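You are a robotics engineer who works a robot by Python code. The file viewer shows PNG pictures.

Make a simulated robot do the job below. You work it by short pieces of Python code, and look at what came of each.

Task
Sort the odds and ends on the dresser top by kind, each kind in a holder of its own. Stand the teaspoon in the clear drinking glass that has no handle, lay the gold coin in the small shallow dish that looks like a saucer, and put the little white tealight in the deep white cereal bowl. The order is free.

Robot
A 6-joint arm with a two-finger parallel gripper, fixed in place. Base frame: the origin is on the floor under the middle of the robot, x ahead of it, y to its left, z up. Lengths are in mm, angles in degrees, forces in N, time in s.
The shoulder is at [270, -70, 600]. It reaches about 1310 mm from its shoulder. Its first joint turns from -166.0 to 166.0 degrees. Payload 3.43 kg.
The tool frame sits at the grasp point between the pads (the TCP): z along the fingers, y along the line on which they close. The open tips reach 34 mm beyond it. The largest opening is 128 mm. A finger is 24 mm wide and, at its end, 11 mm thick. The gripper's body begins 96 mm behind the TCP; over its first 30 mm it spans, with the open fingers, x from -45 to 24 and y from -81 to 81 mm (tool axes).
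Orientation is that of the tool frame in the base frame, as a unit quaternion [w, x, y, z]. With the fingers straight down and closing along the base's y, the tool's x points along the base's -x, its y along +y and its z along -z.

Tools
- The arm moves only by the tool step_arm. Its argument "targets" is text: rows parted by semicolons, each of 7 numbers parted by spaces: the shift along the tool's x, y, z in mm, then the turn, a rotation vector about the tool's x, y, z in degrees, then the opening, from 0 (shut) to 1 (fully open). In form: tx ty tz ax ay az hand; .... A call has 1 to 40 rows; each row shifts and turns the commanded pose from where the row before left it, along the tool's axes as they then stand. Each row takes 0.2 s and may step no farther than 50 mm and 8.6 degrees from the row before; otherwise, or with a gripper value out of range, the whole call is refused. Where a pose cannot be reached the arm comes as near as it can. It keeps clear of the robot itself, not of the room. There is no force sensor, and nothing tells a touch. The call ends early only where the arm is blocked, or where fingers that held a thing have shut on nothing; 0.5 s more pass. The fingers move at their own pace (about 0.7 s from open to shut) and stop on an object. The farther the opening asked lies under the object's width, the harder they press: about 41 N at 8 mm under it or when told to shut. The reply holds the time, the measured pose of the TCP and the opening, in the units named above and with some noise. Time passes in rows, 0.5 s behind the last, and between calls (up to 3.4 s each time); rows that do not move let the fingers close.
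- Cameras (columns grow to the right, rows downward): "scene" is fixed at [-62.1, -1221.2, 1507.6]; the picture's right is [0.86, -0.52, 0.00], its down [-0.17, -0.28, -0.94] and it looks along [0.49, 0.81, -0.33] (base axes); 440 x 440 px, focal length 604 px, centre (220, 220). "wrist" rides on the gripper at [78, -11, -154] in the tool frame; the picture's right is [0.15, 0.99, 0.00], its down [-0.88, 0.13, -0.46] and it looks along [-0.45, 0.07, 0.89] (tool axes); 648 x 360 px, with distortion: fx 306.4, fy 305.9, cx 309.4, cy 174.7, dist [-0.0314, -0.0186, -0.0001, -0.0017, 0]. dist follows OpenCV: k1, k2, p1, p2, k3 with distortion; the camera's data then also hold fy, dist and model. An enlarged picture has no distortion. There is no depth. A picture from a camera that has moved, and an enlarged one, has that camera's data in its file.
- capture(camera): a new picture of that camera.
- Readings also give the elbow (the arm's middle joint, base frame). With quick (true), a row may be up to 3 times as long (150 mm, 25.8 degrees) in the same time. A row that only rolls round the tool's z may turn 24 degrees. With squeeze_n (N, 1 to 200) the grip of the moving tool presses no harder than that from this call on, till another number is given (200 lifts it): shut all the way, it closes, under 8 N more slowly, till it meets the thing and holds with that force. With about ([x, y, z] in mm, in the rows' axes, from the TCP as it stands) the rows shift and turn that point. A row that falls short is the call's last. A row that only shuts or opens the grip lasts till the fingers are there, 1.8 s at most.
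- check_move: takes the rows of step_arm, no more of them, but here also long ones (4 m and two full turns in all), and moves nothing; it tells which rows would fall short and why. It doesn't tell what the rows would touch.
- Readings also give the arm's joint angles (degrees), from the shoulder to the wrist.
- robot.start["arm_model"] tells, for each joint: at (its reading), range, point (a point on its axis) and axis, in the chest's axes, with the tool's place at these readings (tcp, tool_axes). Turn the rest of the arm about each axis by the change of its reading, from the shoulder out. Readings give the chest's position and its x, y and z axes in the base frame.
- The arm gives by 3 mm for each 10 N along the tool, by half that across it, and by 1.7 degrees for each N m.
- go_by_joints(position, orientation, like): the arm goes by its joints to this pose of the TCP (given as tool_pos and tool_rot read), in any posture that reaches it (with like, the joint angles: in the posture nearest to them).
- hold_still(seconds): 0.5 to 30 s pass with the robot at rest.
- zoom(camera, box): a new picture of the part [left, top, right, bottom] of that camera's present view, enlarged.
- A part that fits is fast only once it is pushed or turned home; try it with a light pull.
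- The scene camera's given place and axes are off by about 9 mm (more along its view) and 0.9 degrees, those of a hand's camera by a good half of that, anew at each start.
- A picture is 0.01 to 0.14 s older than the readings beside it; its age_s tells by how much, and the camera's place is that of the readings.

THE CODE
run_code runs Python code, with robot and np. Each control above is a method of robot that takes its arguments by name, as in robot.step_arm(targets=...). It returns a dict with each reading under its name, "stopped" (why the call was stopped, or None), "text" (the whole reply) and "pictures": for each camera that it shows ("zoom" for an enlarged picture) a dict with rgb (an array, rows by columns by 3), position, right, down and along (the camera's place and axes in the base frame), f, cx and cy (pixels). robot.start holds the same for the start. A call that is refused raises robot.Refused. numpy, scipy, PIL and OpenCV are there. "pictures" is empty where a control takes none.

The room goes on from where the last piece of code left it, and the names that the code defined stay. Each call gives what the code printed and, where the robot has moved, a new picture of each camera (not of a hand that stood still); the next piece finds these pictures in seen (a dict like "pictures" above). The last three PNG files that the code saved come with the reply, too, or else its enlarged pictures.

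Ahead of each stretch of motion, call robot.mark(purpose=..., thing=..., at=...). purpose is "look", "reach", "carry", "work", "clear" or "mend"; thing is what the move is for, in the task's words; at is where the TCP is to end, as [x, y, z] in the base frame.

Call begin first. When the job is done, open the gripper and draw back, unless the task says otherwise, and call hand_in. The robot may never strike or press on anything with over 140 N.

Request:
begin()

```text
The code runs in /workdir/runs/start0.
clock: 0.0
tool_pos: [476.1, 469.5, 1115.5]
tool_rot: [-0.001, 0.0, 1.0, 0.001]
opening: 127.9
joint angles: [-69.3, 9.0, 0.0, 60.6, 0.0, 110.3, 69.3]
elbow: [319.8, 55.9, 1157.6]
chest position: [272.2, 1.1, 598.2]
chest axes: [[1.0, 0.0, -0.0013], [0.0, 1.0, -0.0007], [0.0013, 0.0007, 1.0]]
at 0 s; pictures: scene, wrist
```

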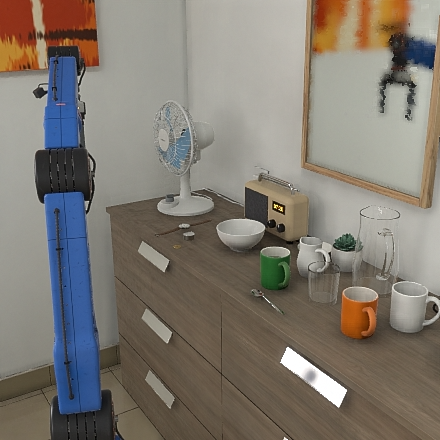

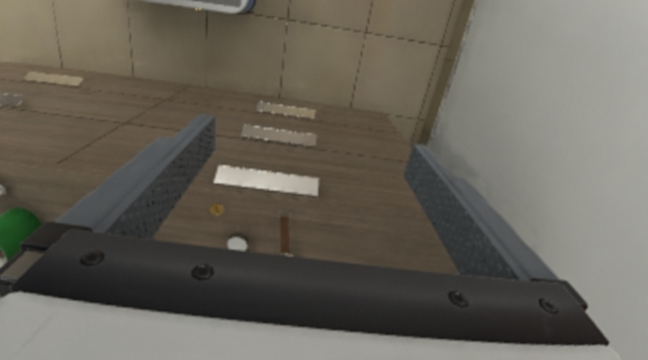

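```python
print(robot.start['text'])
print(robot.start['arm_model'])
for k,v in robot.start['pictures'].items():
    print(k,{a:b for a,b in v.items() if a!='rgb'})
z1=robot.zoom(camera='scene',box=[140,180,280,320])
z2=robot.zoom(camera='scene',box=[240,200,380,340])
z3=robot.zoom(camera='scene',box=[300,200,440,340])
```

```text
clock: 0.0
tool_pos: [476.1, 469.5, 1115.5]
tool_rot: [-0.001, 0.0, 1.0, 0.001]
opening: 127.9
joint angles: [-69.3, 9.0, 0.0, 60.6, 0.0, 110.3, 69.3]
elbow: [319.8, 55.9, 1157.6]
chest position: [272.2, 1.1, 598.2]
chest axes: [[1.0, 0.0, -0.0013], [0.0, 1.0, -0.0007], [0.0013, 0.0007, 1.0]]
{'at': [-69.27, 9.02, 0.0, 60.65, -0.02, 110.33, 69.26], 'range': [[-164.0, 164.0], [-84.0, 118.0], [0.0, 0.0], [2.0, 147.0], [-164.0, 164.0], [-115.0, 115.0], [-172.0, 172.0]], 'point': [[-0.6, -70.3, -163.5], [-0.8, -70.4, 1.5], [8.5, -45.4, 171.1], [45.9, 54.6, 559.9], [92.1, 176.8, 656.4], [202.0, 467.5, 771.9], [202.1, 467.5, 701.9]], 'axis': [[0.0013, 0.0007, -1.0], [-0.9353, 0.354, -0.001], [0.0, 0.0, 0.0], [-0.9353, 0.354, -0.001], [0.3315, 0.8768, 0.3485], [-0.9352, 0.3541, -0.0013], [0.0017, 0.0006, -1.0]], 'slides': [False, False, False, False, False, False, False], 'tcp': [202.4, 467.6, 520.9], 'tool_axes': [[-1.0, -0.0001, -0.0017], [-0.0001, 1.0, 0.0006], [0.0017, 0.0006, -1.0]]}
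scene {'position': array([  -62.1, -1221.2,  1507.6]), 'right': array([ 0.8558, -0.5173,  0.    ]), 'down': array([-0.1702, -0.2815, -0.9443]), 'along': array([ 0.4886,  0.8081, -0.329 ]), 'f': 604.4, 'cx': 220.0, 'cy': 220.0, 'age_s': 0.048}
wrist {'position': array([ 397.7,  457.7, 1270.3]), 'right': array([-1.476e-01,  9.890e-01, -7.000e-04]), 'down': array([0.8804, 0.1316, 0.4556]), 'along': array([ 0.4507,  0.0666, -0.8902]), 'f': 306.4, 'cx': 309.4, 'cy': 174.7, 'fy': 305.9, 'dist': array([-0.0314, -0.0186, -0.0001, -0.0017,  0.    ]), 'model': 'radial', 'age_s': 0.049}
at 0 s; pictures: 002_zoom.png, 003_zoom.png, 004_zoom.png
```

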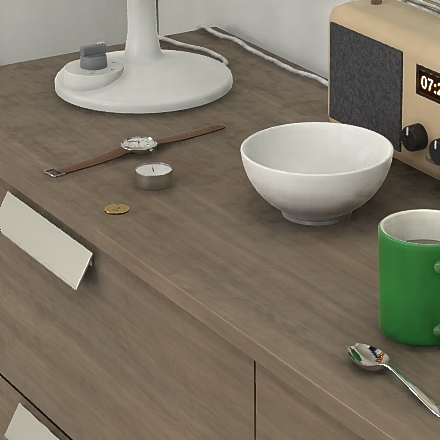

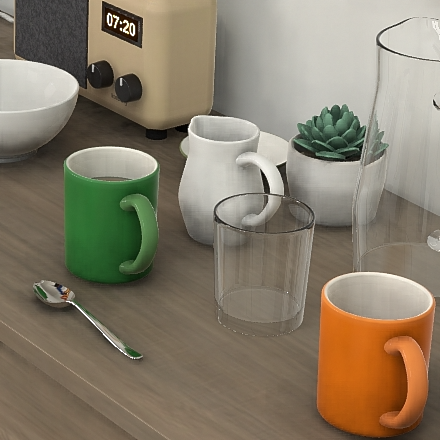

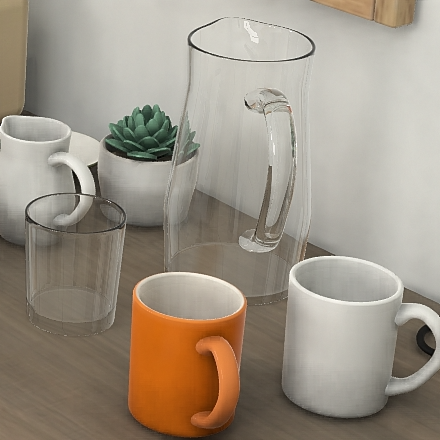

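```python
from PIL import Image
import cv2
z4=robot.zoom(camera='scene',box=[280,215,353,288])
z5=robot.zoom(camera='scene',box=[150,200,223,273])
z6=robot.zoom(camera='wrist',box=[190,170,320,270])
for z in (z4,z5,z6):
    print({a:b for a,b in z['pictures']['zoom'].items() if a!='rgb'}, z['pictures']['zoom']['rgb'].shape)
```

```text
{'position': array([  -62.1, -1221.2,  1507.6]), 'right': array([ 0.8558, -0.5173,  0.    ]), 'down': array([-0.1702, -0.2815, -0.9443]), 'along': array([ 0.4886,  0.8081, -0.329 ]), 'f': 3643.2, 'cx': -361.6, 'cy': 30.1, 'age_s': 0.048} (440, 440, 3)
{'position': array([  -62.1, -1221.2,  1507.6]), 'right': array([ 0.8558, -0.5173,  0.    ]), 'down': array([-0.1702, -0.2815, -0.9443]), 'along': array([ 0.4886,  0.8081, -0.329 ]), 'f': 3643.2, 'cx': 421.9, 'cy': 120.5, 'age_s': 0.048} (440, 440, 3)
{'position': array([ 397.7,  457.7, 1270.3]), 'right': array([-1.476e-01,  9.890e-01, -7.000e-04]), 'down': array([0.8804, 0.1316, 0.4556]), 'along': array([ 0.4507,  0.0666, -0.8902]), 'f': 1091.3, 'cx': 519.3, 'cy': 16.6, 'age_s': 0.049} (359, 648, 3)
at 0 s; pictures: 005_zoom.png, 006_zoom.png, 007_zoom.png
```

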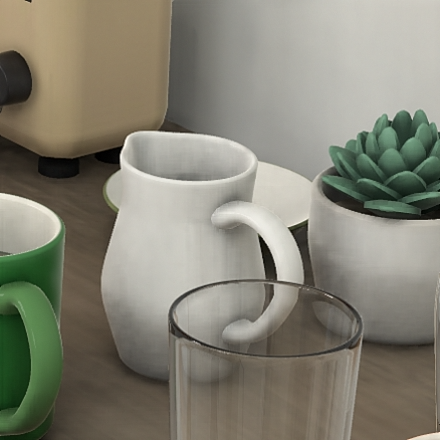

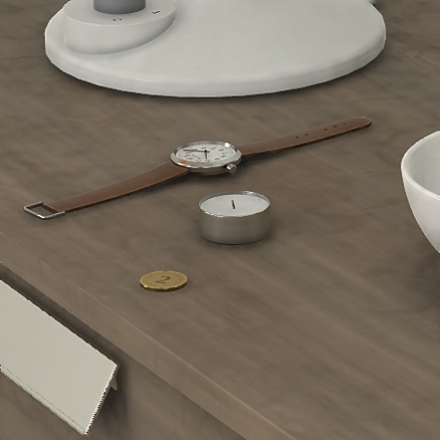

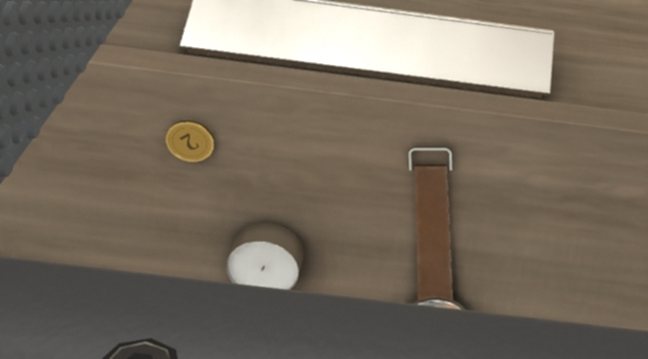

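```python
def ray(p,u,v):
    if 'dist' in p and p.get('dist') is not None:
        K=np.array([[p['f'],0,p['cx']],[0,p.get('fy',p['f']),p['cy']],[0,0,1]])
        x,y=cv2.undistortPoints(np.array([[[u,v]]],float),K,np.array(p['dist']))[0,0]
    else:
        x=(u-p['cx'])/p['f']; y=(v-p['cy'])/p['f']
    d=x*np.array(p['right'])+y*np.array(p['down'])+np.array(p['along'])
    return np.array(p['position'],float), d/np.linalg.norm(d)
def onz(p,u,v,z):
    o,d=ray(p,u,v); return o+d*(z-o[2])/d[2]
def tri(*rs):
    A=np.zeros((3,3));b=np.zeros(3)
    for o,d in rs:
        M=np.eye(3)-np.outer(d,d);A+=M;b+=M@o
    x=np.linalg.solve(A,b)
    return x,[round(float(np.linalg.norm(np.cross(x-o,d))),1) for o,d in rs]
def proj(p,X):
    d=np.array(X,float)-p['position']
    x=d@p['right']/(d@p['along']);y=d@p['down']/(d@p['along'])
    if 'dist' in p and p.get('dist') is not None:
        k1,k2,p1,p2,k3=p['dist'];r2=x*x+y*y
        s=1+k1*r2+k2*r2*r2
        x,y=x*s+2*p1*x*y+p2*(r2+2*x*x), y*s+p1*(r2+2*y*y)+2*p2*x*y
    return np.array([p['cx']+p['f']*x,p['cy']+p.get('fy',p['f'])*y])
np.set_printoptions(precision=1,suppress=True)
Z=lambda z:z['pictures']['zoom']
S=robot.start['pictures']['scene'];W0=robot.start['pictures']['wrist']
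print('coin',tri(ray(Z(z5),163.5,279.5),ray(Z(z6),189.5,142)))
print('tea top',tri(ray(Z(z5),234.5,206),ray(Z(z6),263,268)))
print('buckle',tri(ray(Z(z5),33,205.5),ray(Z(z6),431,149)))
```

```text
coin (array([724.7, 338.8, 813.2]), [1.3, 1.3])
tea top (array([788.7, 380.9, 827.1]), [1.9, 1.9])
buckle (array([707.7, 458.9, 818.5]), [1.5, 1.5])
at 0 s; pictures: none, as the robot has not moved
```

```python
H=811
print('edge',onz(Z(z1),0,178,H),onz(Z(z1),365,440,H), onz(Z(z6),100,62,H),onz(Z(z6),640,135,H))
print('bowl base',onz(Z(z1),317,212,H))
for h in (50,60,70): print('bowl rim',h,onz(Z(z1),317,146,H+h),np.linalg.norm(onz(Z(z1),241,146,H+h)-onz(Z(z1),394,146,H+h)))
print('spoon',onz(Z(z2),35,287,H+5),onz(Z(z2),143,358,H+3))
print('green base',onz(Z(z2),110,262,H))
print('glass base',onz(Z(z2),260,311,H))
for h in (80,90,100,110): print('glass rim',h,onz(Z(z2),264,213,H+h),np.linalg.norm(onz(Z(z2),214,213,H+h)-onz(Z(z2),315,213,H+h)))
print('jug base',onz(Z(z4),180,352,H))
for h in (80,90,100,110): print('jug rim',h,onz(Z(z4),192,160,H+h))
print('saucer',onz(Z(z4),208,196,H+15),np.linalg.norm(onz(Z(z4),104,190,H+15)-onz(Z(z4),312,200,H+15)))
print('plant',onz(Z(z2),333,210,H))
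print('pitcher',onz(Z(z3),233,275,H))
for h in (180,200,220): print('pitcher rim',h,onz(Z(z3),252,42,H+h))
print('orange',onz(Z(z3),183,412,H),'white',onz(Z(z3),335,392,H))
print('radio feet',onz(Z(z4),60,172,H),onz(Z(z4),110,160,H))
print('fan',onz(Z(z1),143,85,H))
print('wall',onz(Z(z3),330,250,H),onz(Z(z1),215,28,H))
print('coin size', np.linalg.norm(onz(Z(z5),139.5,279.5,H)-onz(Z(z5),187.5,279.5,H)), 'tea',np.linalg.norm(onz(Z(z5),198,204,H+16)-onz(Z(z5),271,204,H+16)))
z7=robot.zoom(camera='scene',box=[230,265,303,338])
z8=robot.zoom(camera='scene',box=[220,120,440,340])
```

```text
edge [665.2 483.6 811. ] [ 672.4 -172.4  811. ] [684.6 295.3 811. ] [687.1 561.6 811. ]
bowl base [894. 235. 811.]
bowl rim 50 [922.5 279.9 861. ] 153.5764777503096
bowl rim 60 [907.3 256.7 871. ] 151.20133890480534
bowl rim 70 [892.  233.5 881. ] 148.8262000593011
spoon [742.9 -46.2 816. ] [ 747.  -188.4  814. ]
green base [830.9 -30.5 811. ]
glass base [ 880.2 -168.7  811. ]
glass rim 80 [ 888.8 -156.6  891. ] 81.22221425726251
glass rim 90 [ 873.4 -173.9  901. ] 79.90495486288579
glass rim 100 [ 857.9 -191.2  911. ] 78.58769546850927
glass rim 110 [ 842.5 -208.4  921. ] 77.27043607413279
jug base [952.6 -28.2 811. ]
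jug rim 80 [979.4   2.  891. ]
jug rim 90 [962.5 -17.8 901. ]
jug rim 100 [945.6 -37.7 911. ]
jug rim 110 [928.7 -57.5 921. ]
saucer [1064.1   87.8  826. ] 103.57038996640584
plant [1070.4  -45.8  811. ]
pitcher [1040.8 -187.3  811. ]
pitcher rim 180 [1100.9 -128.2  991. ]
pitcher rim 200 [1055.8 -170.5 1011. ]
pitcher rim 220 [1010.8 -212.8 1031. ]
orange [ 843.1 -336.7  811. ] white [ 960.7 -373.2  811. ]
radio feet [1044.4  182.9  811. ] [1077.5  183.1  811. ]
fan [938.3 682.1 811. ]
wall [1149.1 -194.4  811. ] [1132.6  846.7  811. ]
coin size 24.790747477919794 tea 38.89245253582852
at 0 s; pictures: 008_zoom.png, 009_zoom.png
```

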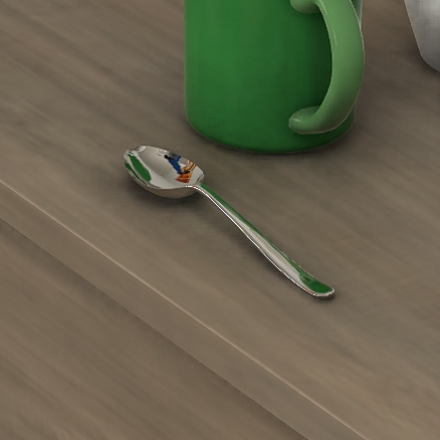

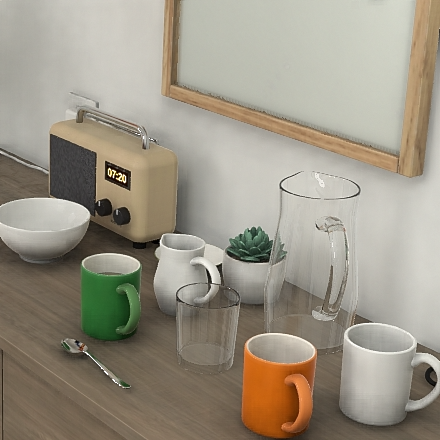

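```python
from scipy.spatial.transform import Rotation as Rot, Slerp
def Rq(q): return Rot.from_quat([q[1],q[2],q[3],q[0]])
P0=np.array(robot.start['tool_pos']);R0=Rq(robot.start['tool_rot'])
for s in (-1,1):
    for x in (-12,0,12):
        print(s,x,proj(W0,P0+R0.apply([x,s*64,34])),proj(W0,P0+R0.apply([x,s*75,34])),proj(W0,P0+R0.apply([x,s*64,0])))
fl0=robot.zoom(camera='wrist',box=[130,100,274,180])
fr0=robot.zoom(camera='wrist',box=[360,130,504,210])
g0=robot.zoom(camera='scene',box=[10,30,130,150])
for z in (fl0,fr0): print({a:b for a,b in Z(z).items() if a!='rgb'})
print(fl0.keys())
```

```text
-1 -12 [213.  154.8] [196.5 152.5] [196.3 178.4]
-1 0 [213.1 138.1] [196.2 135.8] [195.9 159.6]
-1 12 [213.3 120.6] [195.9 118.2] [195.5 139.5]
1 -12 [397.7 179.7] [412.7 181.8] [411.9 206.3]
1 0 [402.5 164.4] [417.9 166.6] [418.  189.3]
1 12 [407.6 148.3] [423.4 150.6] [424.5 171.1]
{'position': array([ 397.7,  457.7, 1270.3]), 'right': array([-0.1,  1. , -0. ]), 'down': array([0.9, 0.1, 0.5]), 'along': array([ 0.5,  0.1, -0.9]), 'f': 1354.5, 'cx': 804.0, 'cy': 335.4, 'age_s': 0.049}
{'position': array([ 397.7,  457.7, 1270.3]), 'right': array([-0.1,  1. , -0. ]), 'down': array([0.9, 0.1, 0.5]), 'along': array([ 0.5,  0.1, -0.9]), 'f': 1341.6, 'cx': -222.2, 'cy': 200.4, 'age_s': 0.049}
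dict_keys(['stopped', 'text', '4.42 times; it has an f, cx and cy of its own', 'pictures'])
at 0 s; pictures: 010_zoom.png, 011_zoom.png, 012_zoom.png
```

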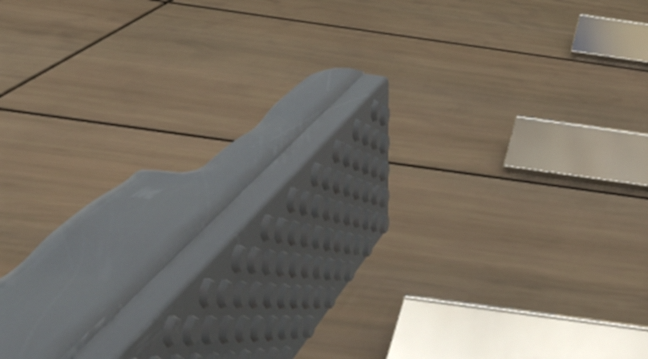

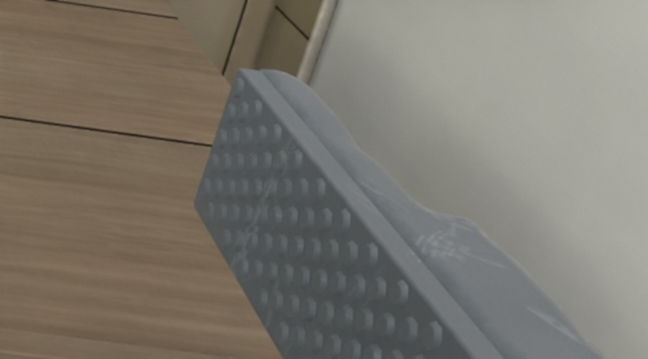

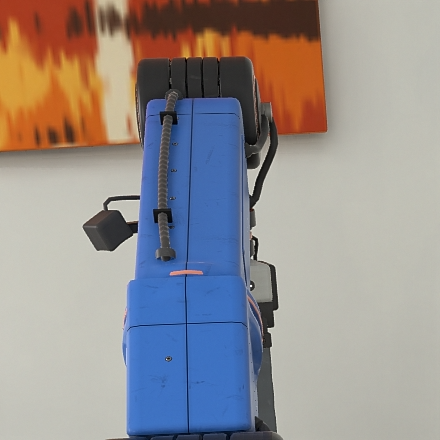

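```python
np.set_printoptions(precision=2,suppress=True)
def intool(p,P,R,u,v,zt=34):
    o,d=ray(p,u,v);o=R.inv().apply(o-P);d=R.inv().apply(d)
    return o+d*(zt-o[2])/d[2]
for p,u,v in ((fl0,388,78),(fl0,387,231),(fr0,240,69),(fr0,194,205)):
    print(intool(Z(p),P0,R0,u,v))
print(R0.inv().apply(W0['position']-P0),[R0.inv().apply(W0[k]).round(4).tolist() for k in ('right','down','along')])
RD=Rq([0,0,1,0])
cmd={'p':P0.copy(),'R':RD,'g':128.0}
from scipy.interpolate import PchipInterpolator
def rows_from(poses,start=None):
    st=start or cmd
    p=st['p'].copy();R=st['R'];out=[]
    for (pn,Rn,g) in poses:
        t=R.inv().apply(np.array(pn,float)-p); a=(R.inv()*Rn).as_rotvec(degrees=True)
        out.append(' '.join('%.3f'%x for x in list(t)+list(a))+' %.4f'%(min(1,max(0,g/128))))
        p=np.array(pn,float);R=Rn
    return '; '.join(out)
def plan(wps,vmax=42,wmax=7.5,blend=40,start=None,acc=16):
    """wps: list of (pos,Rot,opening). Rounded polyline with trapezoid speed."""
    st=start or cmd
    Ps=np.array([st['p']]+[w[0] for w in wps],float)
    Rs=Rot.concatenate([st['R']]+[w[1] for w in wps]); Gs=[st['g']]+[w[2] for w in wps]
    seg=[max(np.linalg.norm(Ps[i+1]-Ps[i]),np.degrees((Rs[i].inv()*Rs[i+1]).magnitude())*vmax/wmax,1e-3) for i in range(len(wps))]
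    s=np.r_[0,np.cumsum(seg)];L=s[-1]
    rv=np.array([(r*Rs[0].inv()).as_rotvec() for r in Rs])
    Y=np.c_[Ps,rv,Gs]
    lin=lambda x:np.array([np.interp(x,s,Y[:,k]) for k in range(7)])
    def at(x):
        for i in range(1,len(s)-1):
            b=min(blend,seg[i-1]*(0.5 if i>1 else 0.9),seg[i]*(0.5 if i<len(s)-2 else 0.9))
            if abs(x-s[i])<b:
                t=(x-s[i]+b)/(2*b)
                return (1-t)**2*lin(s[i]-b)+2*t*(1-t)*Y[i]+t*t*lin(s[i]+b)
        return lin(x)
    n=1
    while True:
        v=np.minimum(vmax,acc*np.minimum(np.arange(n)+0.6,n-np.arange(n)-0.4))
        if v.sum()>=L:break
        n+=1
    xs=np.cumsum(v)/v.sum()*L
    return [(y[:3],Rot.from_rotvec(y[3:6])*Rs[0],y[6]) for y in map(at,xs)]
log=[]
def run(poses,**kw):
    r=robot.step_arm(targets=rows_from(poses),**kw)
    cmd['p']=np.array(poses[-1][0],float);cmd['R']=poses[-1][1];cmd['g']=poses[-1][2]
    log.append((dict(cmd),r))
    print('stopped',r['stopped'],'cmd',cmd['p'],'meas',r['tool_pos'],'rot err',(Rq(r['tool_rot'])*cmd['R'].inv()).as_rotvec(degrees=True),'open',r['opening'],'t',r['clock'])
    return r
def check(poses,start=None):
    print(robot.check_move(targets=rows_from(poses,start))['text'])
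ps=plan([([775,381,935],RD,70)])
print(len(ps));check(ps)
```

```text
[ 14.75 -62.58  34.  ]
[ -9.14 -62.52  34.  ]
[15.06 67.7  34.  ]
[-8.26 67.49 34.  ]
[  78.71  -11.49 -154.67] [[0.1476, 0.989, 0.003], [-0.8795, 0.1325, -0.4571], [-0.4525, 0.0648, 0.8894]]
11
every row is in reach
at 0 s; pictures: scene, wrist
```

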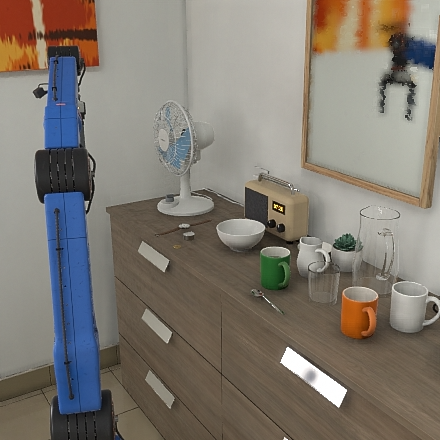

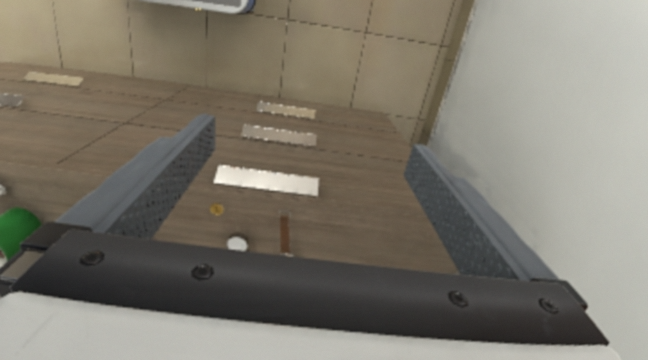

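```python
robot.mark(purpose='reach',thing='the little white tealight',at=[789,381,851])
r1=run(plan([([783,381,930],RD,70)]))
W1=r1['pictures']['wrist']
print(r1['pictures'].keys())
print(proj(W1,[724.7,338.8,813]),proj(W1,[788.7,380.9,827]),proj(W1,[707.7,458.9,815]))
```

```text
stopped None cmd [783. 381. 930.] meas [780.2, 379.2, 933.8] rot err [-0.34  0.11  0.23] open 70.9 t 3.5
Traceback (most recent call last):
  File "code7", line 4, in <module>
    W1=r1['pictures']['wrist']
       ~~~~~~~~~~~~~~^^^^^^^^^
KeyError: 'wrist'
at 4 s; pictures: scene, wrist
```

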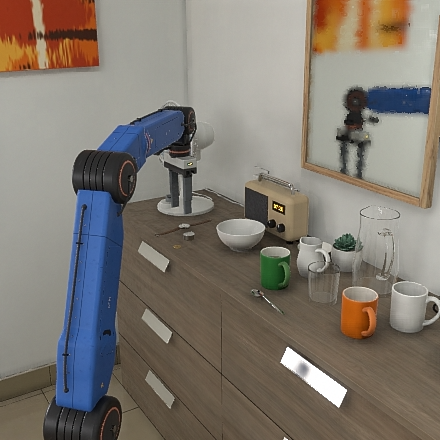

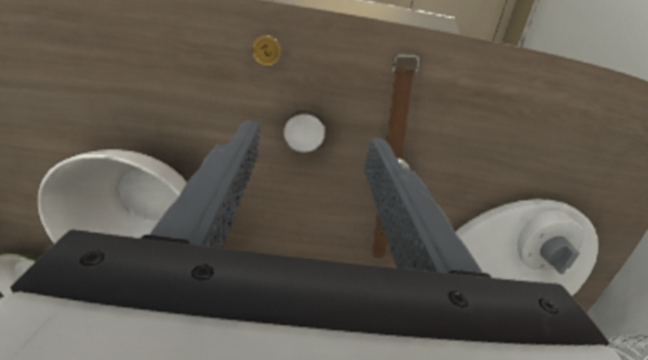

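```python
print(r1['text'])
W1=seen['wrist']
c=robot.capture(camera='wrist');print(c['text'])
def zm(cam,box):
    p=robot.zoom(camera=cam,box=[int(b) for b in box])['pictures']['zoom'];return p
a1=zm('wrist',[220,20,364,100])
a2=zm('wrist',[230,100,392,190])
a3=zm('wrist',[0,140,270,290])
for p in (W1,c['pictures']['wrist'],a1,a2,a3): print(p['position'],p['right'].round(4).tolist(),p['along'].round(4).tolist())
print(proj(W1,[724.7,338.8,813]),proj(W1,[788.7,380.9,827]),proj(W1,[707.7,458.9,815]))
```

```text
clock: 3.5
tool_pos: [780.2, 379.2, 933.8]
tool_rot: [-0.001, -0.002, 1.0, -0.003]
opening: 70.9
joint angles: [-41.5, 15.0, 0.0, 74.8, -0.2, 90.3, 41.4]
elbow: [415.5, 57.3, 1139.5]
joints allow a turn about the tool's z of: [130.0, -210.0]
chest position: [272.4, 1.0, 598.2]
chest axes: [[1.0, 0.0, -0.0016], [0.0, 1.0, -0.0005], [0.0016, 0.0005, 1.0]]
taken
[ 703.7  367.6 1087.7] [-0.1503, 0.9886, -0.0034] [0.4493, 0.0652, -0.8911]
[ 703.7  367.6 1087.7] [-0.1503, 0.9886, -0.0034] [0.4493, 0.0652, -0.8911]
[ 703.7  367.6 1087.7] [-0.1503, 0.9886, -0.0034] [0.4493, 0.0652, -0.8911]
[ 703.7  367.6 1087.7] [-0.1503, 0.9886, -0.0034] [0.4493, 0.0652, -0.8911]
[ 703.7  367.6 1087.7] [-0.1503, 0.9886, -0.0034] [0.4493, 0.0652, -0.8911]
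[272.27  42.1 ] [310.81 127.73] [418.49  44.75]
at 4 s; pictures: 018_zoom.png, 019_zoom.png, 020_zoom.png
```

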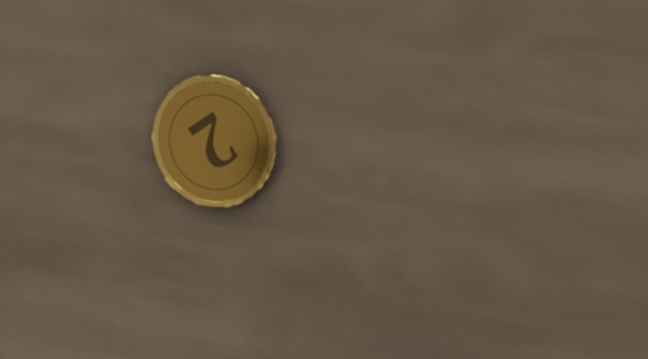

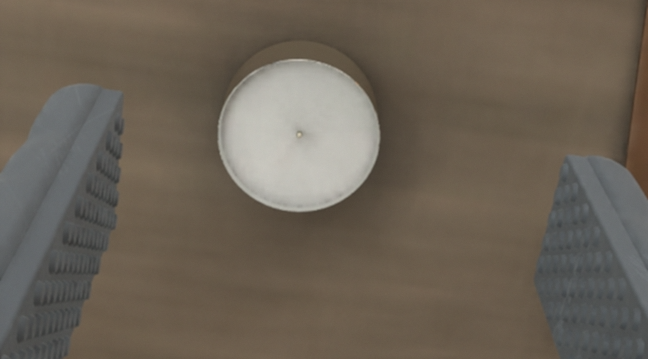

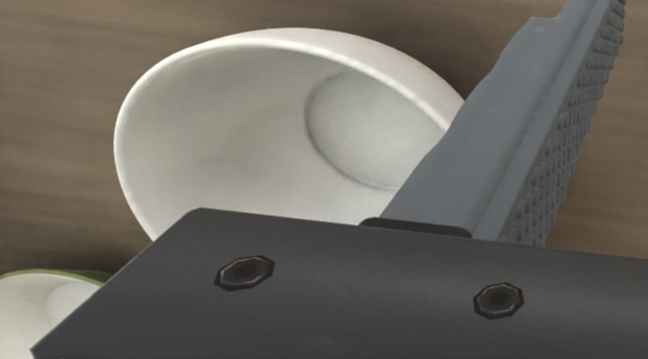

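```python
a4=zm('wrist',[330,0,492,90])
a5=zm('scene',[140,140,220,220])
a6=zm('scene',[125,220,198,293])
```

```text
at 4 s; pictures: 021_zoom.png, 022_zoom.png, 023_zoom.png
```

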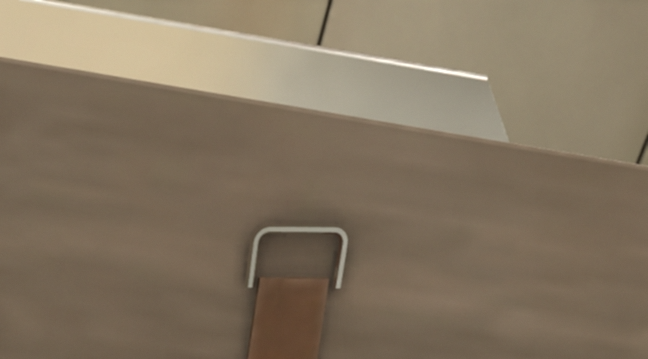

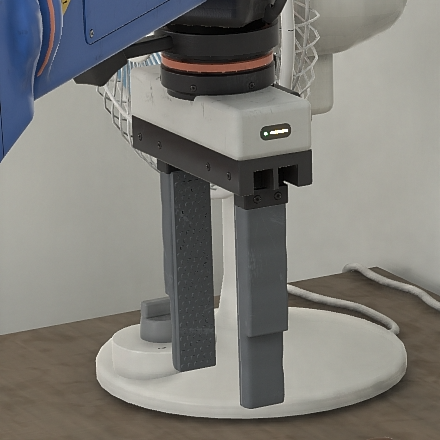

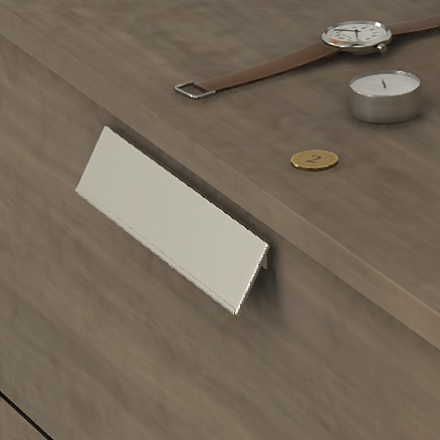

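```python
from scipy.optimize import least_squares
def camR(p):
    M=np.c_[p['right'],p['down'],p['along']];U,_,Vt=np.linalg.svd(M);return U@Vt
Tm=np.array([78.4,-11.3,-154.4]);Rm=R0.inv().as_matrix()@camR(W0)
def toolpose(p):
    R=camR(p)@Rm.T;return np.array(p['position'])-R@Tm,R
def norm(p,u,v):
    o,d=ray(p,u,v);d=np.linalg.solve(np.c_[p['right'],p['down'],p['along']],d);return d[:2]/d[2]
views={'0':W0,'1':W1}
obs=[] # (name, view, xy, sigma(rad))
def ob(name,view,p,u,v,s=1.5): obs.append((name,view,norm(p,u,v),max(s/p['f'],0.0004)))
tobs=[] # (toolpoint, view, cam, xy, sigma)
def tob(pt,view,cam,p,u,v,s=2): tobs.append((np.array(pt,float),view,cam,norm(p,u,v),s/p['f']))
ob('coin','S',Z(z5),163.5,279.5);ob('coin','0',Z(z6),189.5,142.5);ob('coin','1',a1,214,141.5)
ob('tea','S',Z(z5),234.5,204);ob('tea','0',Z(z6),263,268);ob('tea','1',a2,299,135)
ob('buckle','S',Z(z5),33,205.5);ob('buckle','0',Z(z6),431,149);ob('buckle','1',a4,302,229)
ob('h1','S',a6,75.5,191);ob('h1','1',a4,488,76,3);ob('h1','0',W0,319.5,178,1)
ob('h2','S',a6,106,126);ob('h2','0',Z(z6),551,93,2)
ob('h3','S',a6,269,245);ob('h3','0',Z(z6),180,48,2)
tob([12,-64,34],'0','w',Z(fl0),388,78);tob([-12,-64,34],'0','w',Z(fl0),387,231)
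tob([12,64,34],'0','w',Z(fr0),240,69);tob([-12,64,34],'0','w',Z(fr0),194,205)
tob([12,-35.4,34],'1','w',a2,123,91);tob([12,35.4,34],'1','w',a2,568,156);tob([-12,35.4,34],'1','w',a2,535,277)
tob([12,-35.4,34],'1','s',a5,240,405);tob([12,35.4,34],'1','s',a5,180,372);tob([-12,35.4,34],'1','s',a5,215,365)
pts={'coin':[725,339,813],'tea':[789,381,827],'buckle':[708,459,815],'h1':[670,500,760],'h2':[680,500,790],'h3':[680,330,790]}
cal={}
def cam_of(view,x=None,vi=None):
    x=cal['x'] if x is None else x; vi=cal['vi'] if vi is None else vi
    if view=='S':
        R=camR(S);return S['position']+R@x[9:12],R@Rot.from_rotvec(x[6:9],degrees=True).as_matrix()
    P,R=tool_of(view,x,vi)
    return P+R@(Tm+x[3:6]),R@Rm@Rot.from_rotvec(x[0:3],degrees=True).as_matrix()
def tool_of(view,x,vi):
    P,R=toolpose(views[view]);k=vi[view]
    return P+x[k+3:k+6],Rot.from_rotvec(x[k:k+3],degrees=True).as_matrix()@R
def solve(verbose=True):
    vi={v:14+6*i for i,v in enumerate(views)};n0=14+6*len(views);pi={n:n0+3*i for i,n in enumerate(pts)}
    def res(x):
        r=[x[0:3]/0.4,x[3:6]/3.5,x[6:9]/0.7,x[9:12]/np.array([7,7,12]),x[12:13]/1.0,x[13:14]/0.5]
        for v,k in vi.items(): r+=[x[k:k+3]/0.15,x[k+3:k+6]/0.7]
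        C={v:cam_of(v,x,vi) for v in list(views)+['S']}
        for n,v,xy,s in obs:
            o,R=C[v];d=R.T@(x[pi[n]:pi[n]+3]-o);r.append((d[:2]/d[2]-xy)/s)
        for pt,v,c,xy,s in tobs:
            P,R=tool_of(v,x,vi);X=P+R@(pt+[0,np.sign(pt[1])*x[12],x[13]]);o,Rc=C[v if c=='w' else 'S'];d=Rc.T@(X-o);r.append((d[:2]/d[2]-xy)/s)
        return np.concatenate(r)
    x0=np.r_[np.zeros(n0),np.concatenate([np.array(p,float) for p in pts.values()])]
    s=least_squares(res,x0);x=s.x;sd=np.sqrt(np.diag(np.linalg.inv(s.jac.T@s.jac)))
    cal.update(x=x,vi=vi)
    print('cost',2*s.cost,'n',len(s.fun)-len(x),'wrist',x[:6],'scene',x[6:12],'pad',x[12:14])
    for v,k in vi.items(): print(' view',v,x[k:k+6])
    for n,k in pi.items():
        pts[n]=x[k:k+3];print(' ',n,x[k:k+3],sd[k:k+3])
    if verbose: print(s.fun[n0:].round(1))
def fix(p,view=None):
    q=dict(p);x=cal['x']
    if np.linalg.norm(np.array(p['position'])-S['position'])<1: o,R=cam_of('S')
    elif view is not None: o,R=cam_of(view)
    else:
        P,R=toolpose(p);o,R=P+R@(Tm+x[3:6]),R@Rm@Rot.from_rotvec(x[0:3],degrees=True).as_matrix()
    q.update(position=o,right=R[:,0],down=R[:,1],along=R[:,2]);return q
solve()
print(toolpose(W1)[0],(Rot.from_matrix(toolpose(W1)[1])*RD.inv()).as_rotvec(degrees=True))
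```

```text
cost 22.36409697897884 n 34 wrist [-0.36 -0.21  0.22 -1.11 -2.3  -0.94] scene [-0.41  0.35  0.58  3.75 -0.06 -5.47] pad [1.42 0.02]
 view 0 [ 0.01  0.03 -0.05 -0.01 -0.14 -0.11]
 view 1 [-0.02 -0.05 -0.01 -0.01  0.17  0.1 ]
  coin [736.66 331.1  801.36] [1.02 0.95 1.48]
  tea [802.72 373.99 815.41] [1.06 0.93 1.53]
  buckle [722.01 453.76 804.68] [1.04 1.02 1.55]
  h1 [681.15 515.12 731.34] [1.4  1.67 2.1 ]
  h2 [702.33 515.09 765.61] [1.55 1.63 1.95]
  h3 [702.01 316.41 766.44] [1.41 1.45 1.7 ]
[-0.3 -0.3  0.5 -0.5 -0.3  0.2 -0.1 -0.   0.4  0.  -0.2  0.  -0.1  1.1
 -1.2  0.8  0.6 -0.  -0.7 -0.1 -0.4  0.4  0.1  0.1  0.1 -0.1  0.1 -0.2
  0.3 -0.2  0.1 -0.4  0.  -0.1  0.4 -0.4 -0.3 -1.2  0.1  0.3 -0.2  0.3
 -0.1 -1.3  0.1  2.3  0.4  0.3  0.1 -0.4  0.8 -0.4]
[781.54 378.97 933.02] [-0.06  0.19  0.16]
at 4 s; pictures: none, as the robot has not moved
```

```python
H=799.5
def circ(sets,x0,zfix=None):
    def res(x):
        z=x[2] if zfix is None else zfix
        return np.array([np.linalg.norm(onz(p,u,v,z)[:2]-x[:2])-x[3] for p,l in sets for u,v in l])
    s=least_squares(res,x0);print('circle',s.x,'res',s.fun.round(1));return s.x
bowl=circ([(fix(Z(z1)),[(240.5,148),(394,150),(317,122),(275,126.5),(360,126.5)]),(fix(a3,'1'),[(113,150),(122,195),(150,238),(125,95),(160,60)])],[900,230,870,75])
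bf=circ([(fix(a3,'1'),[(306,115),(315,88),(345,69),(315,146),(345,176),(390,190)])],[900,230,808,30],zfix=808)
bf=circ([(fix(a3,'1'),[(306,115),(315,88),(345,69),(315,146),(345,176),(390,190)])],[900,230,808,30],zfix=803)
tl=circ([(fix(a2,'1'),[(218,135),(381,135),(300,59),(300,212)]),(fix(Z(z5)),[(198,204),(271,204)])],[802,374,815,19])
cn=circ([(fix(a1,'1'),[(151,138),(277,143),(213,74),(218,208)])],[736,331,801.4,12],zfix=801.4)
print('watch',onz(fix(Z(z5)),206,152,H+9),onz(fix(Z(z5)),233,168,H+5))
```

```text
circle [900.   218.04 867.83  74.74] res [ 0.  -0.2  0.2 -0.5  0.5 -0.3  0.3 -0.4  0.2  0.3]
circle [901.4  218.2  808.    34.99] res [-0.2 -0.2  0.3  0.1  0.4 -0.3]
circle [ 904.91  215.57 2039.36   35.61] res [-0.2 -0.2  0.3  0.1  0.4 -0.3]
circle [803.22 374.31 815.66  19.32] res [ 0.  -0.1 -0.3 -0.1  0.3  0.1]
circle [736.75 331.21 801.4   12.46] res [ 0.1  0.1 -0.1 -0.1]
watch [837.43 470.02 808.5 ] [842.82 448.71 804.5 ]
at 4 s; pictures: none, as the robot has not moved
```

```python
robot.mark(purpose='reach',thing='the little white tealight',at=[803,374,839])
r2=run(plan([([804.5,375.5,875],RD,62),([804.5,375.5,837.5],RD,60)],vmax=30,acc=10))
```

```text
stopped None cmd [804.5 375.5 837.5] meas [802.5, 373.7, 848.9] rot err [-0.69 -0.23  0.  ] open 60.3 t 5.2
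at 5 s; pictures: scene, wrist
```

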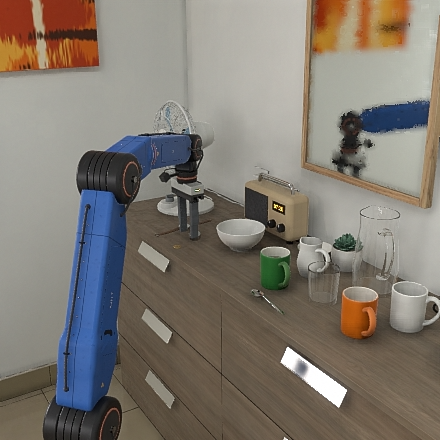

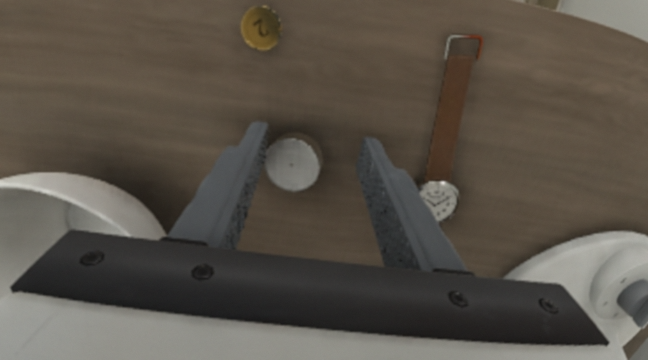

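```python
print(r2['text'])
W2=seen['wrist'];print(toolpose(W2)[0],(Rot.from_matrix(toolpose(W2)[1])*RD.inv()).as_rotvec(degrees=True))
b1=zm('wrist',[230,110,392,200])
b2=zm('scene',[150,190,223,263])
b3=zm('wrist',[220,0,490,150])
print(toolpose(b1)[0])
for n in ('coin','tea','buckle'): print(n,proj(fix(W2),pts[n]))
```

```text
clock: 5.2
tool_pos: [802.5, 373.7, 848.9]
tool_rot: [0.002, 0.0, 1.0, -0.006]
opening: 60.3
joint angles: [-40.2, 16.3, 0.0, 83.0, -0.8, 80.9, 40.3]
elbow: [425.5, 61.6, 1139.3]
joints allow a turn about the tool's z of: [130.0, -210.0]
chest position: [271.9, 0.6, 598.4]
chest axes: [[1.0, -0.0001, -0.0009], [0.0001, 1.0, 0.0001], [0.0009, -0.0001, 1.0]]
[802.38 373.54 848.83] [-0.62 -0.25 -0.07]
[802.44 372.2  846.89]
coin [261.51  29.9 ]
tea [315.51 148.4 ]
buckle [466.67  37.35]
at 6 s; pictures: 026_zoom.png, 027_zoom.png, 028_zoom.png
```

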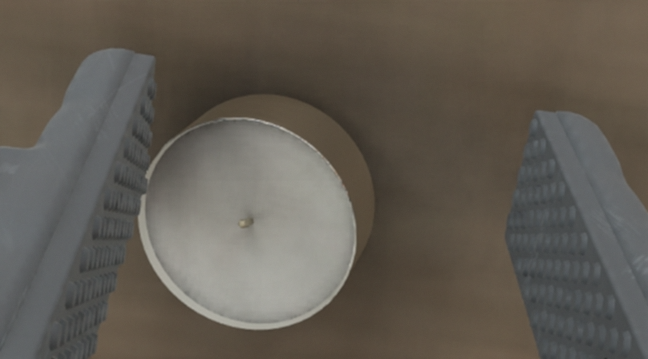

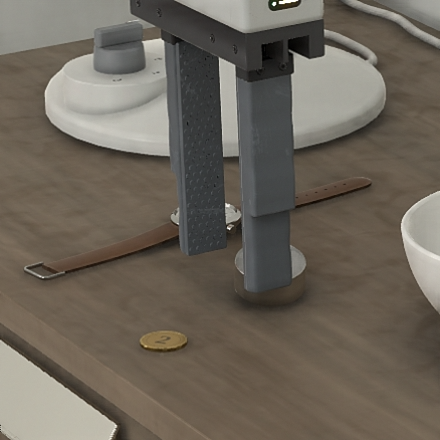

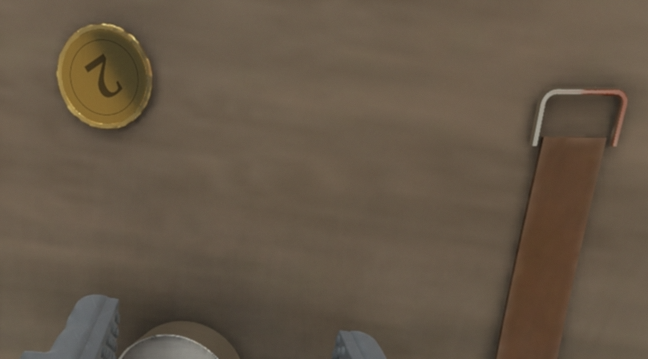

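```python
t=onz(fix(b1),248,223,817);print(t, tri(ray(fix(b1),248,223),ray(fix(b2),270,261)))
robot.mark(purpose='mend',thing='the little white tealight',at=[float(t[0]),float(t[1]),870])
r3=run(plan([([804.5,375.5,864],RD,60),([t[0]+1.5,t[1]+2,868],RD,72)],vmax=20,acc=10,blend=8))
```

```text
[816.18 358.46 817.  ] (array([815.44, 358.37, 819.43]), [0.4, 0.4])
stopped None cmd [817.68 360.46 868.  ] meas [815.1, 358.9, 871.1] rot err [-0.11  0.11  0.  ] open 71.9 t 7.0
at 7 s; pictures: scene, wrist
```

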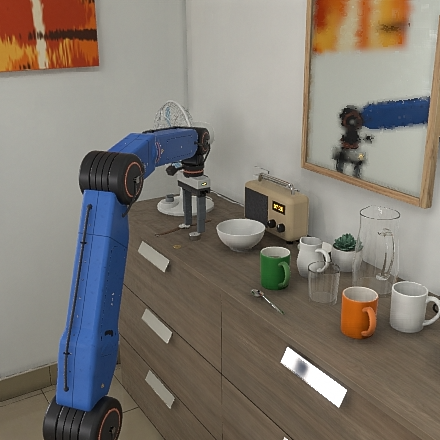

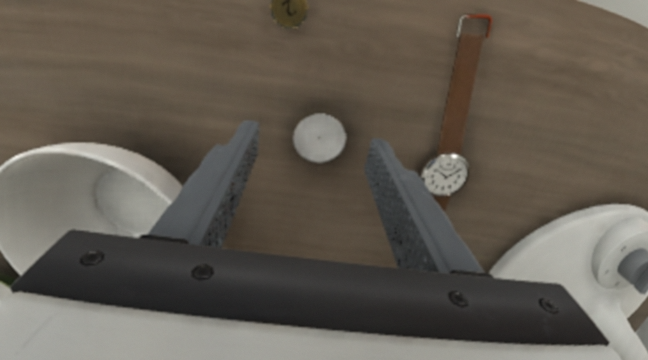

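```python
c1=zm('wrist',[230,100,392,190])
c2=zm('scene',[150,190,223,263])
c3=zm('wrist',[250,0,520,150])
print(toolpose(seen['wrist'])[0],toolpose(c1)[0],toolpose(c3)[0])
for n in ('coin','buckle'): print(n,proj(fix(c3),pts[n]))
```

```text
[815.12 358.43 870.19] [815.12 358.43 870.19] [815.12 358.43 870.19]
coin [97.26 40.73]
buckle [535.51  52.97]
at 7 s; pictures: 031_zoom.png, 032_zoom.png, 033_zoom.png
```

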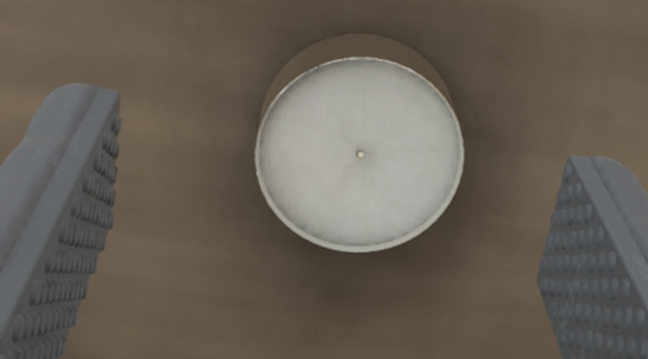

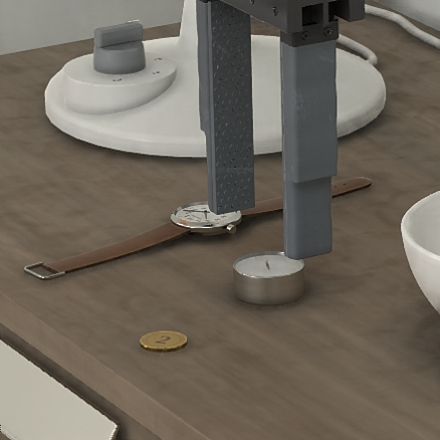

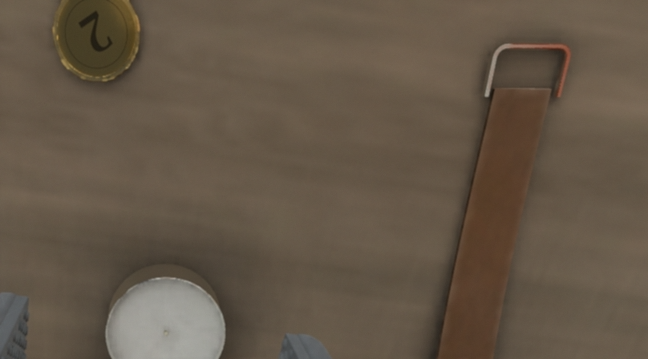

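```python
views['2']=b3;views['3']=c3
ob('coin','2',b3,104.5,76);ob('buckle','2',b3,585,91.5)
ob('coin','3',c3,96.5,32.5);ob('buckle','3',c3,534.5,46)
ob('tea2','3',c1,359.5,154.5);ob('tea2','S',c2,268.5,264.5);pts['tea2']=[815,360,815]
tob([12,-36,34],'3','w',c1,120,91);tob([12,36,34],'3','w',c1,571,156);tob([-12,36,34],'3','w',c1,538,278)
tob([12,-36,34],'3','s',c2,286,257);tob([12,36,34],'3','s',c2,216,213);tob([-12,36,34],'3','s',c2,255,208)
tob([12,-30.1,34],'2','s',b2,245,291);tob([12,30.1,34],'2','s',b2,187,256);tob([-12,30.1,34],'2','s',b2,226,249)
solve()
P,R=tool_of('3',cal['x'],cal['vi']);print(P,R.T@(pts['tea2']-P))
```

```text
cost 39.15486142229194 n 61 wrist [-0.22 -0.29  0.23 -1.39 -1.96 -1.64] scene [-0.42  0.37  0.58  2.53 -0.22 -6.22] pad [1.52 0.03]
 view 0 [ 0.01  0.04 -0.07 -0.03 -0.16 -0.13]
 view 1 [-0.09 -0.01 -0.05 -0.62 -0.26 -0.17]
 view 2 [ 0.04  0.04  0.05 -0.2   0.58  0.32]
 view 3 [-0.01 -0.04 -0.01  0.84 -0.13 -0.02]
  coin [735.39 330.48 801.58] [0.6  0.54 1.12]
  tea [801.77 373.25 815.39] [0.69 0.6  1.15]
  buckle [721.15 453.   804.46] [0.64 0.68 1.21]
  h1 [680.15 514.28 731.46] [1.05 1.33 1.78]
  h2 [701.45 514.31 765.61] [1.28 1.4  1.66]
  h3 [701.05 315.62 766.52] [1.11 1.17 1.36]
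  tea2 [816.7  362.96 815.43] [0.68 0.59 1.22]
[-0.8 -0.4  0.6 -0.7  0.1 -0.4 -0.2  0.   0.4  0.1 -0.2  0.  -0.1  1.4
 -1.3  0.7 -0.1  0.  -0.9 -0.2 -0.5  0.5  0.1  0.1  0.  -0.   0.  -0.1
  0.2 -0.2  0.1 -0.4 -0.7  0.7  0.9 -0.1 -0.   0.3 -0.1  0.2 -0.1  0.1
 -0.3  0.1  0.3 -0.2  0.7 -0.6 -0.5 -1.4  0.1  0.1 -0.2  0.2 -0.1 -1.4
  0.2  2.1  0.5  0.5  0.1 -0.2  0.8 -0.2 -0.6 -0.   0.1 -1.1  0.3  1.9
 -0.2 -0.1  0.1  0.8  0.1 -0.8  0.1 -0.3  0.7  0.1  0.7 -0.7]
[815.96 358.3  870.17] [-0.87  4.54 54.74]
at 7 s; pictures: none, as the robot has not moved
```

```python
OFF=np.array([2.0,2.0,-2.7])
robot.mark(purpose='reach',thing='the little white tealight',at=[816.7,363,839])
r4=run(plan([(np.array([816.7,363,858])+OFF,RD,72),(np.array([816.7,363,839])+OFF,RD,72)],vmax=20,acc=10,blend=8))
```

```text
stopped None cmd [818.7 365.  836.3] meas [817.5, 365.8, 841.0] rot err [-0.11  0.11  0.  ] open 71.9 t 8.1
at 8 s; pictures: scene, wrist
```

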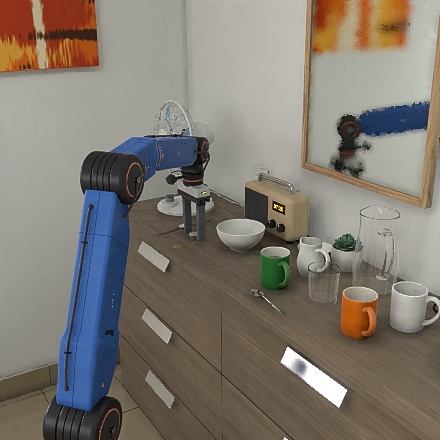

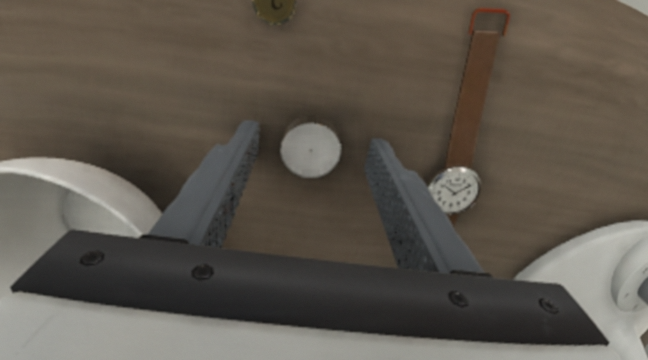

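```python
print(toolpose(seen['wrist'])[0])
r5=run([(cmd['p'],RD,0)],squeeze_n=15)
d1=zm('wrist',[230,100,392,190]);print(toolpose(d1)[0])
```

```text
[817.12 366.21 838.56]
stopped None cmd [818.7 365.  836.3] meas [816.5, 365.8, 841.6] rot err [-0.11  0.    0.  ] open 36.6 t 11.4
[817.98 366.18 839.97]
at 11 s; pictures: scene, wrist, 037_zoom.png
```

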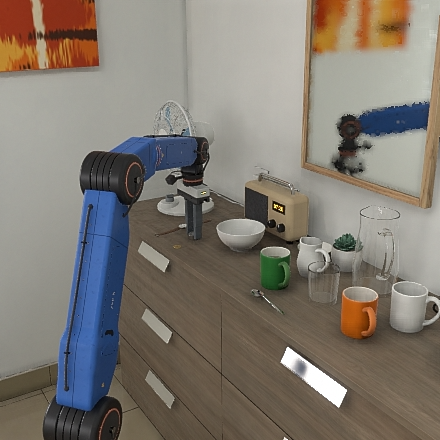

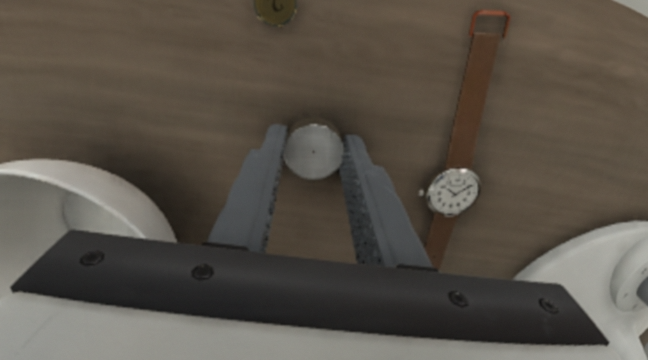

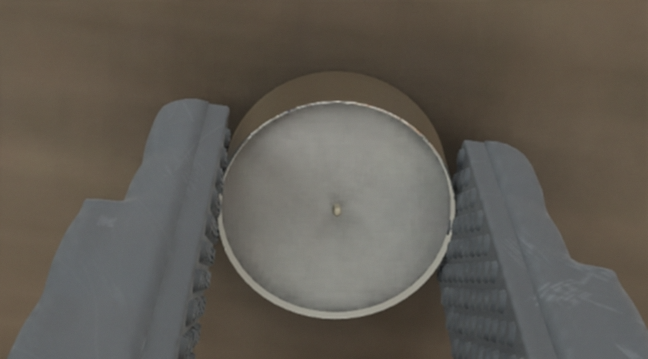

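```python
def simcam(P,R):
    x=cal['x'];R=R.as_matrix();q=dict(W0)
    o,Rc=np.array(P)+R@(Tm+x[3:6]),R@Rm@Rot.from_rotvec(x[0:3],degrees=True).as_matrix()
    q.update(position=o,right=Rc[:,0],down=Rc[:,1],along=Rc[:,2]);return q
sau=onz(fix(Z(z4)),208,196,H+15);print(sau)
print(proj(simcam([895,222,965],RD),sau))
OFF=np.array([1.8,0.8,-3.0])
robot.mark(purpose='carry',thing='the little white tealight',at=[899,217,851])
r6=run(plan([([818.7,365,955],RD,0),(np.array([897,219,965])+OFF,RD,0)],vmax=40,acc=13,blend=55))
```

```text
[1066.93   67.46  814.5 ]
[169.41 222.47]
stopped None cmd [898.8 219.8 962. ] meas [899.7, 216.8, 966.3] rot err [-0.11  0.11  0.  ] open 36.6 t 13.9
at 14 s; pictures: scene, wrist
```

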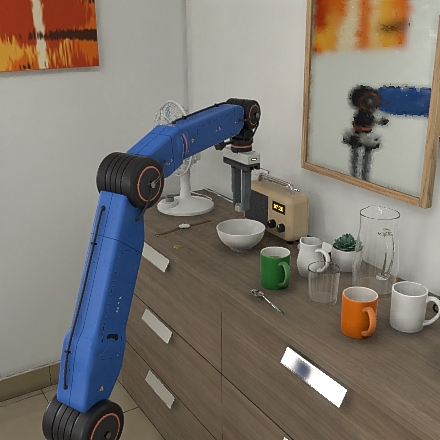

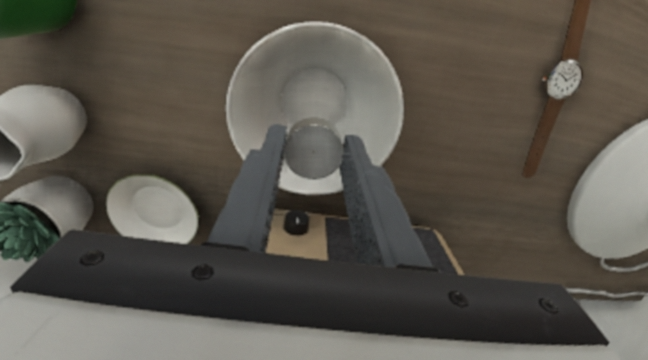

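```python
W6=seen['wrist']
e1=zm('wrist',[135,5,495,205])
e2=zm('wrist',[60,150,240,250])
e3=zm('scene',[200,140,320,260])
print(toolpose(W6)[0],toolpose(e1)[0])
```

```text
[899.6  216.47 964.03] [899.6  216.47 964.03]
at 14 s; pictures: 041_zoom.png, 042_zoom.png, 043_zoom.png
```

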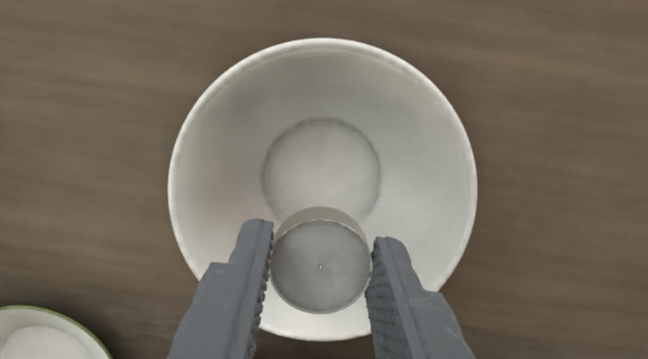

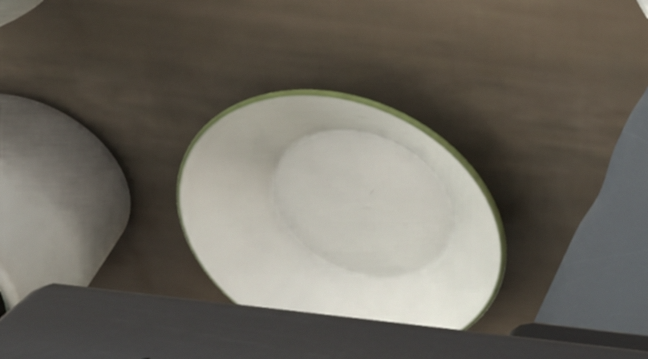

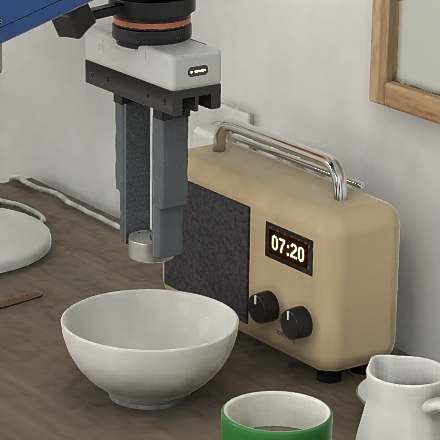

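```python
bowl=circ([(fix(Z(z1)),[(240.5,148),(394,150),(317,122),(275,126.5),(360,126.5)]),(fix(e1),[(167.5,190),(477.5,190),(322,37.5),(322,341),(213,82),(433,83)])],[900,230,870,75])
bf=circ([(fix(a3,'1'),[(306,115),(315,88),(345,69),(315,146),(345,176),(390,190)]),(fix(e1),[(262,178),(381,178),(322,118),(280,135),(364,136)])],[900,230,808,30])
for z in (804,807,810): circ([(fix(e1),[(262,178),(381,178),(322,118),(280,135),(364,136)])],[900,230,z,30],zfix=z)
sr=circ([(fix(e2),[(177,195),(305,89),(507,255),(200,128),(430,127),(485,312),(205,272)]),(fix(Z(z4)),[(103,192),(280,167),(305,220)])],[1066,67,815,50])
for z in (802,805,808): circ([(fix(e2),[(273,190),(345,129),(457,215),(385,276),(300,243),(420,152)])],[1066,67,z,30],zfix=z)
```

```text
circle [899.25 217.83 867.6   74.98] res [-0.3 -0.3  0.1 -0.7  0.5 -0.1  0.4  0.2 -0.1  0.2  0.1]
circle [898.81 218.32 810.42  34.6 ] res [-0.1 -0.1  0.4  0.1  0.3 -0.4 -0.   0.3 -0.2 -0.2 -0.2]
circle [900.76 218.79 804.15  35.44] res [-0.   0.1  0.   0.1 -0.1]
circle [900.02 218.64 809.32  35.11] res [-0.   0.1  0.   0.1 -0.1]
circle [899.28 218.48 791.63  34.77] res [-0.   0.1  0.   0.1 -0.1]
circle [1053.24   49.44  824.97   53.97] res [ 0.1 -0.4  0.5  0.1  0.5  0.4  1.3 -0.6 -1.1 -0.7]
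circle [1059.02   46.29  802.     32.16] res [ 0.2 -0.7  0.2 -0.6  0.4  0.5]
circle [1056.79   47.77 2142.6    31.86] res [ 0.2 -0.7  0.1 -0.5  0.4  0.5]
circle [1054.57   49.24  810.59   31.55] res [ 0.2 -0.7  0.1 -0.5  0.4  0.5]
at 14 s; pictures: none, as the robot has not moved
```

```python
r7=run(plan([([898.8,220.3,847.2],RD,0)],vmax=30,acc=8))
f1=zm('wrist',[170,70,458,230]);print(toolpose(f1)[0])
```

```text
stopped None cmd [898.8 220.3 847.2] meas [897.0, 218.5, 850.1] rot err [-0.11  0.    0.  ] open 36.6 t 16.2
[897.24 219.85 848.39]
at 16 s; pictures: scene, wrist, 045_zoom.png
```

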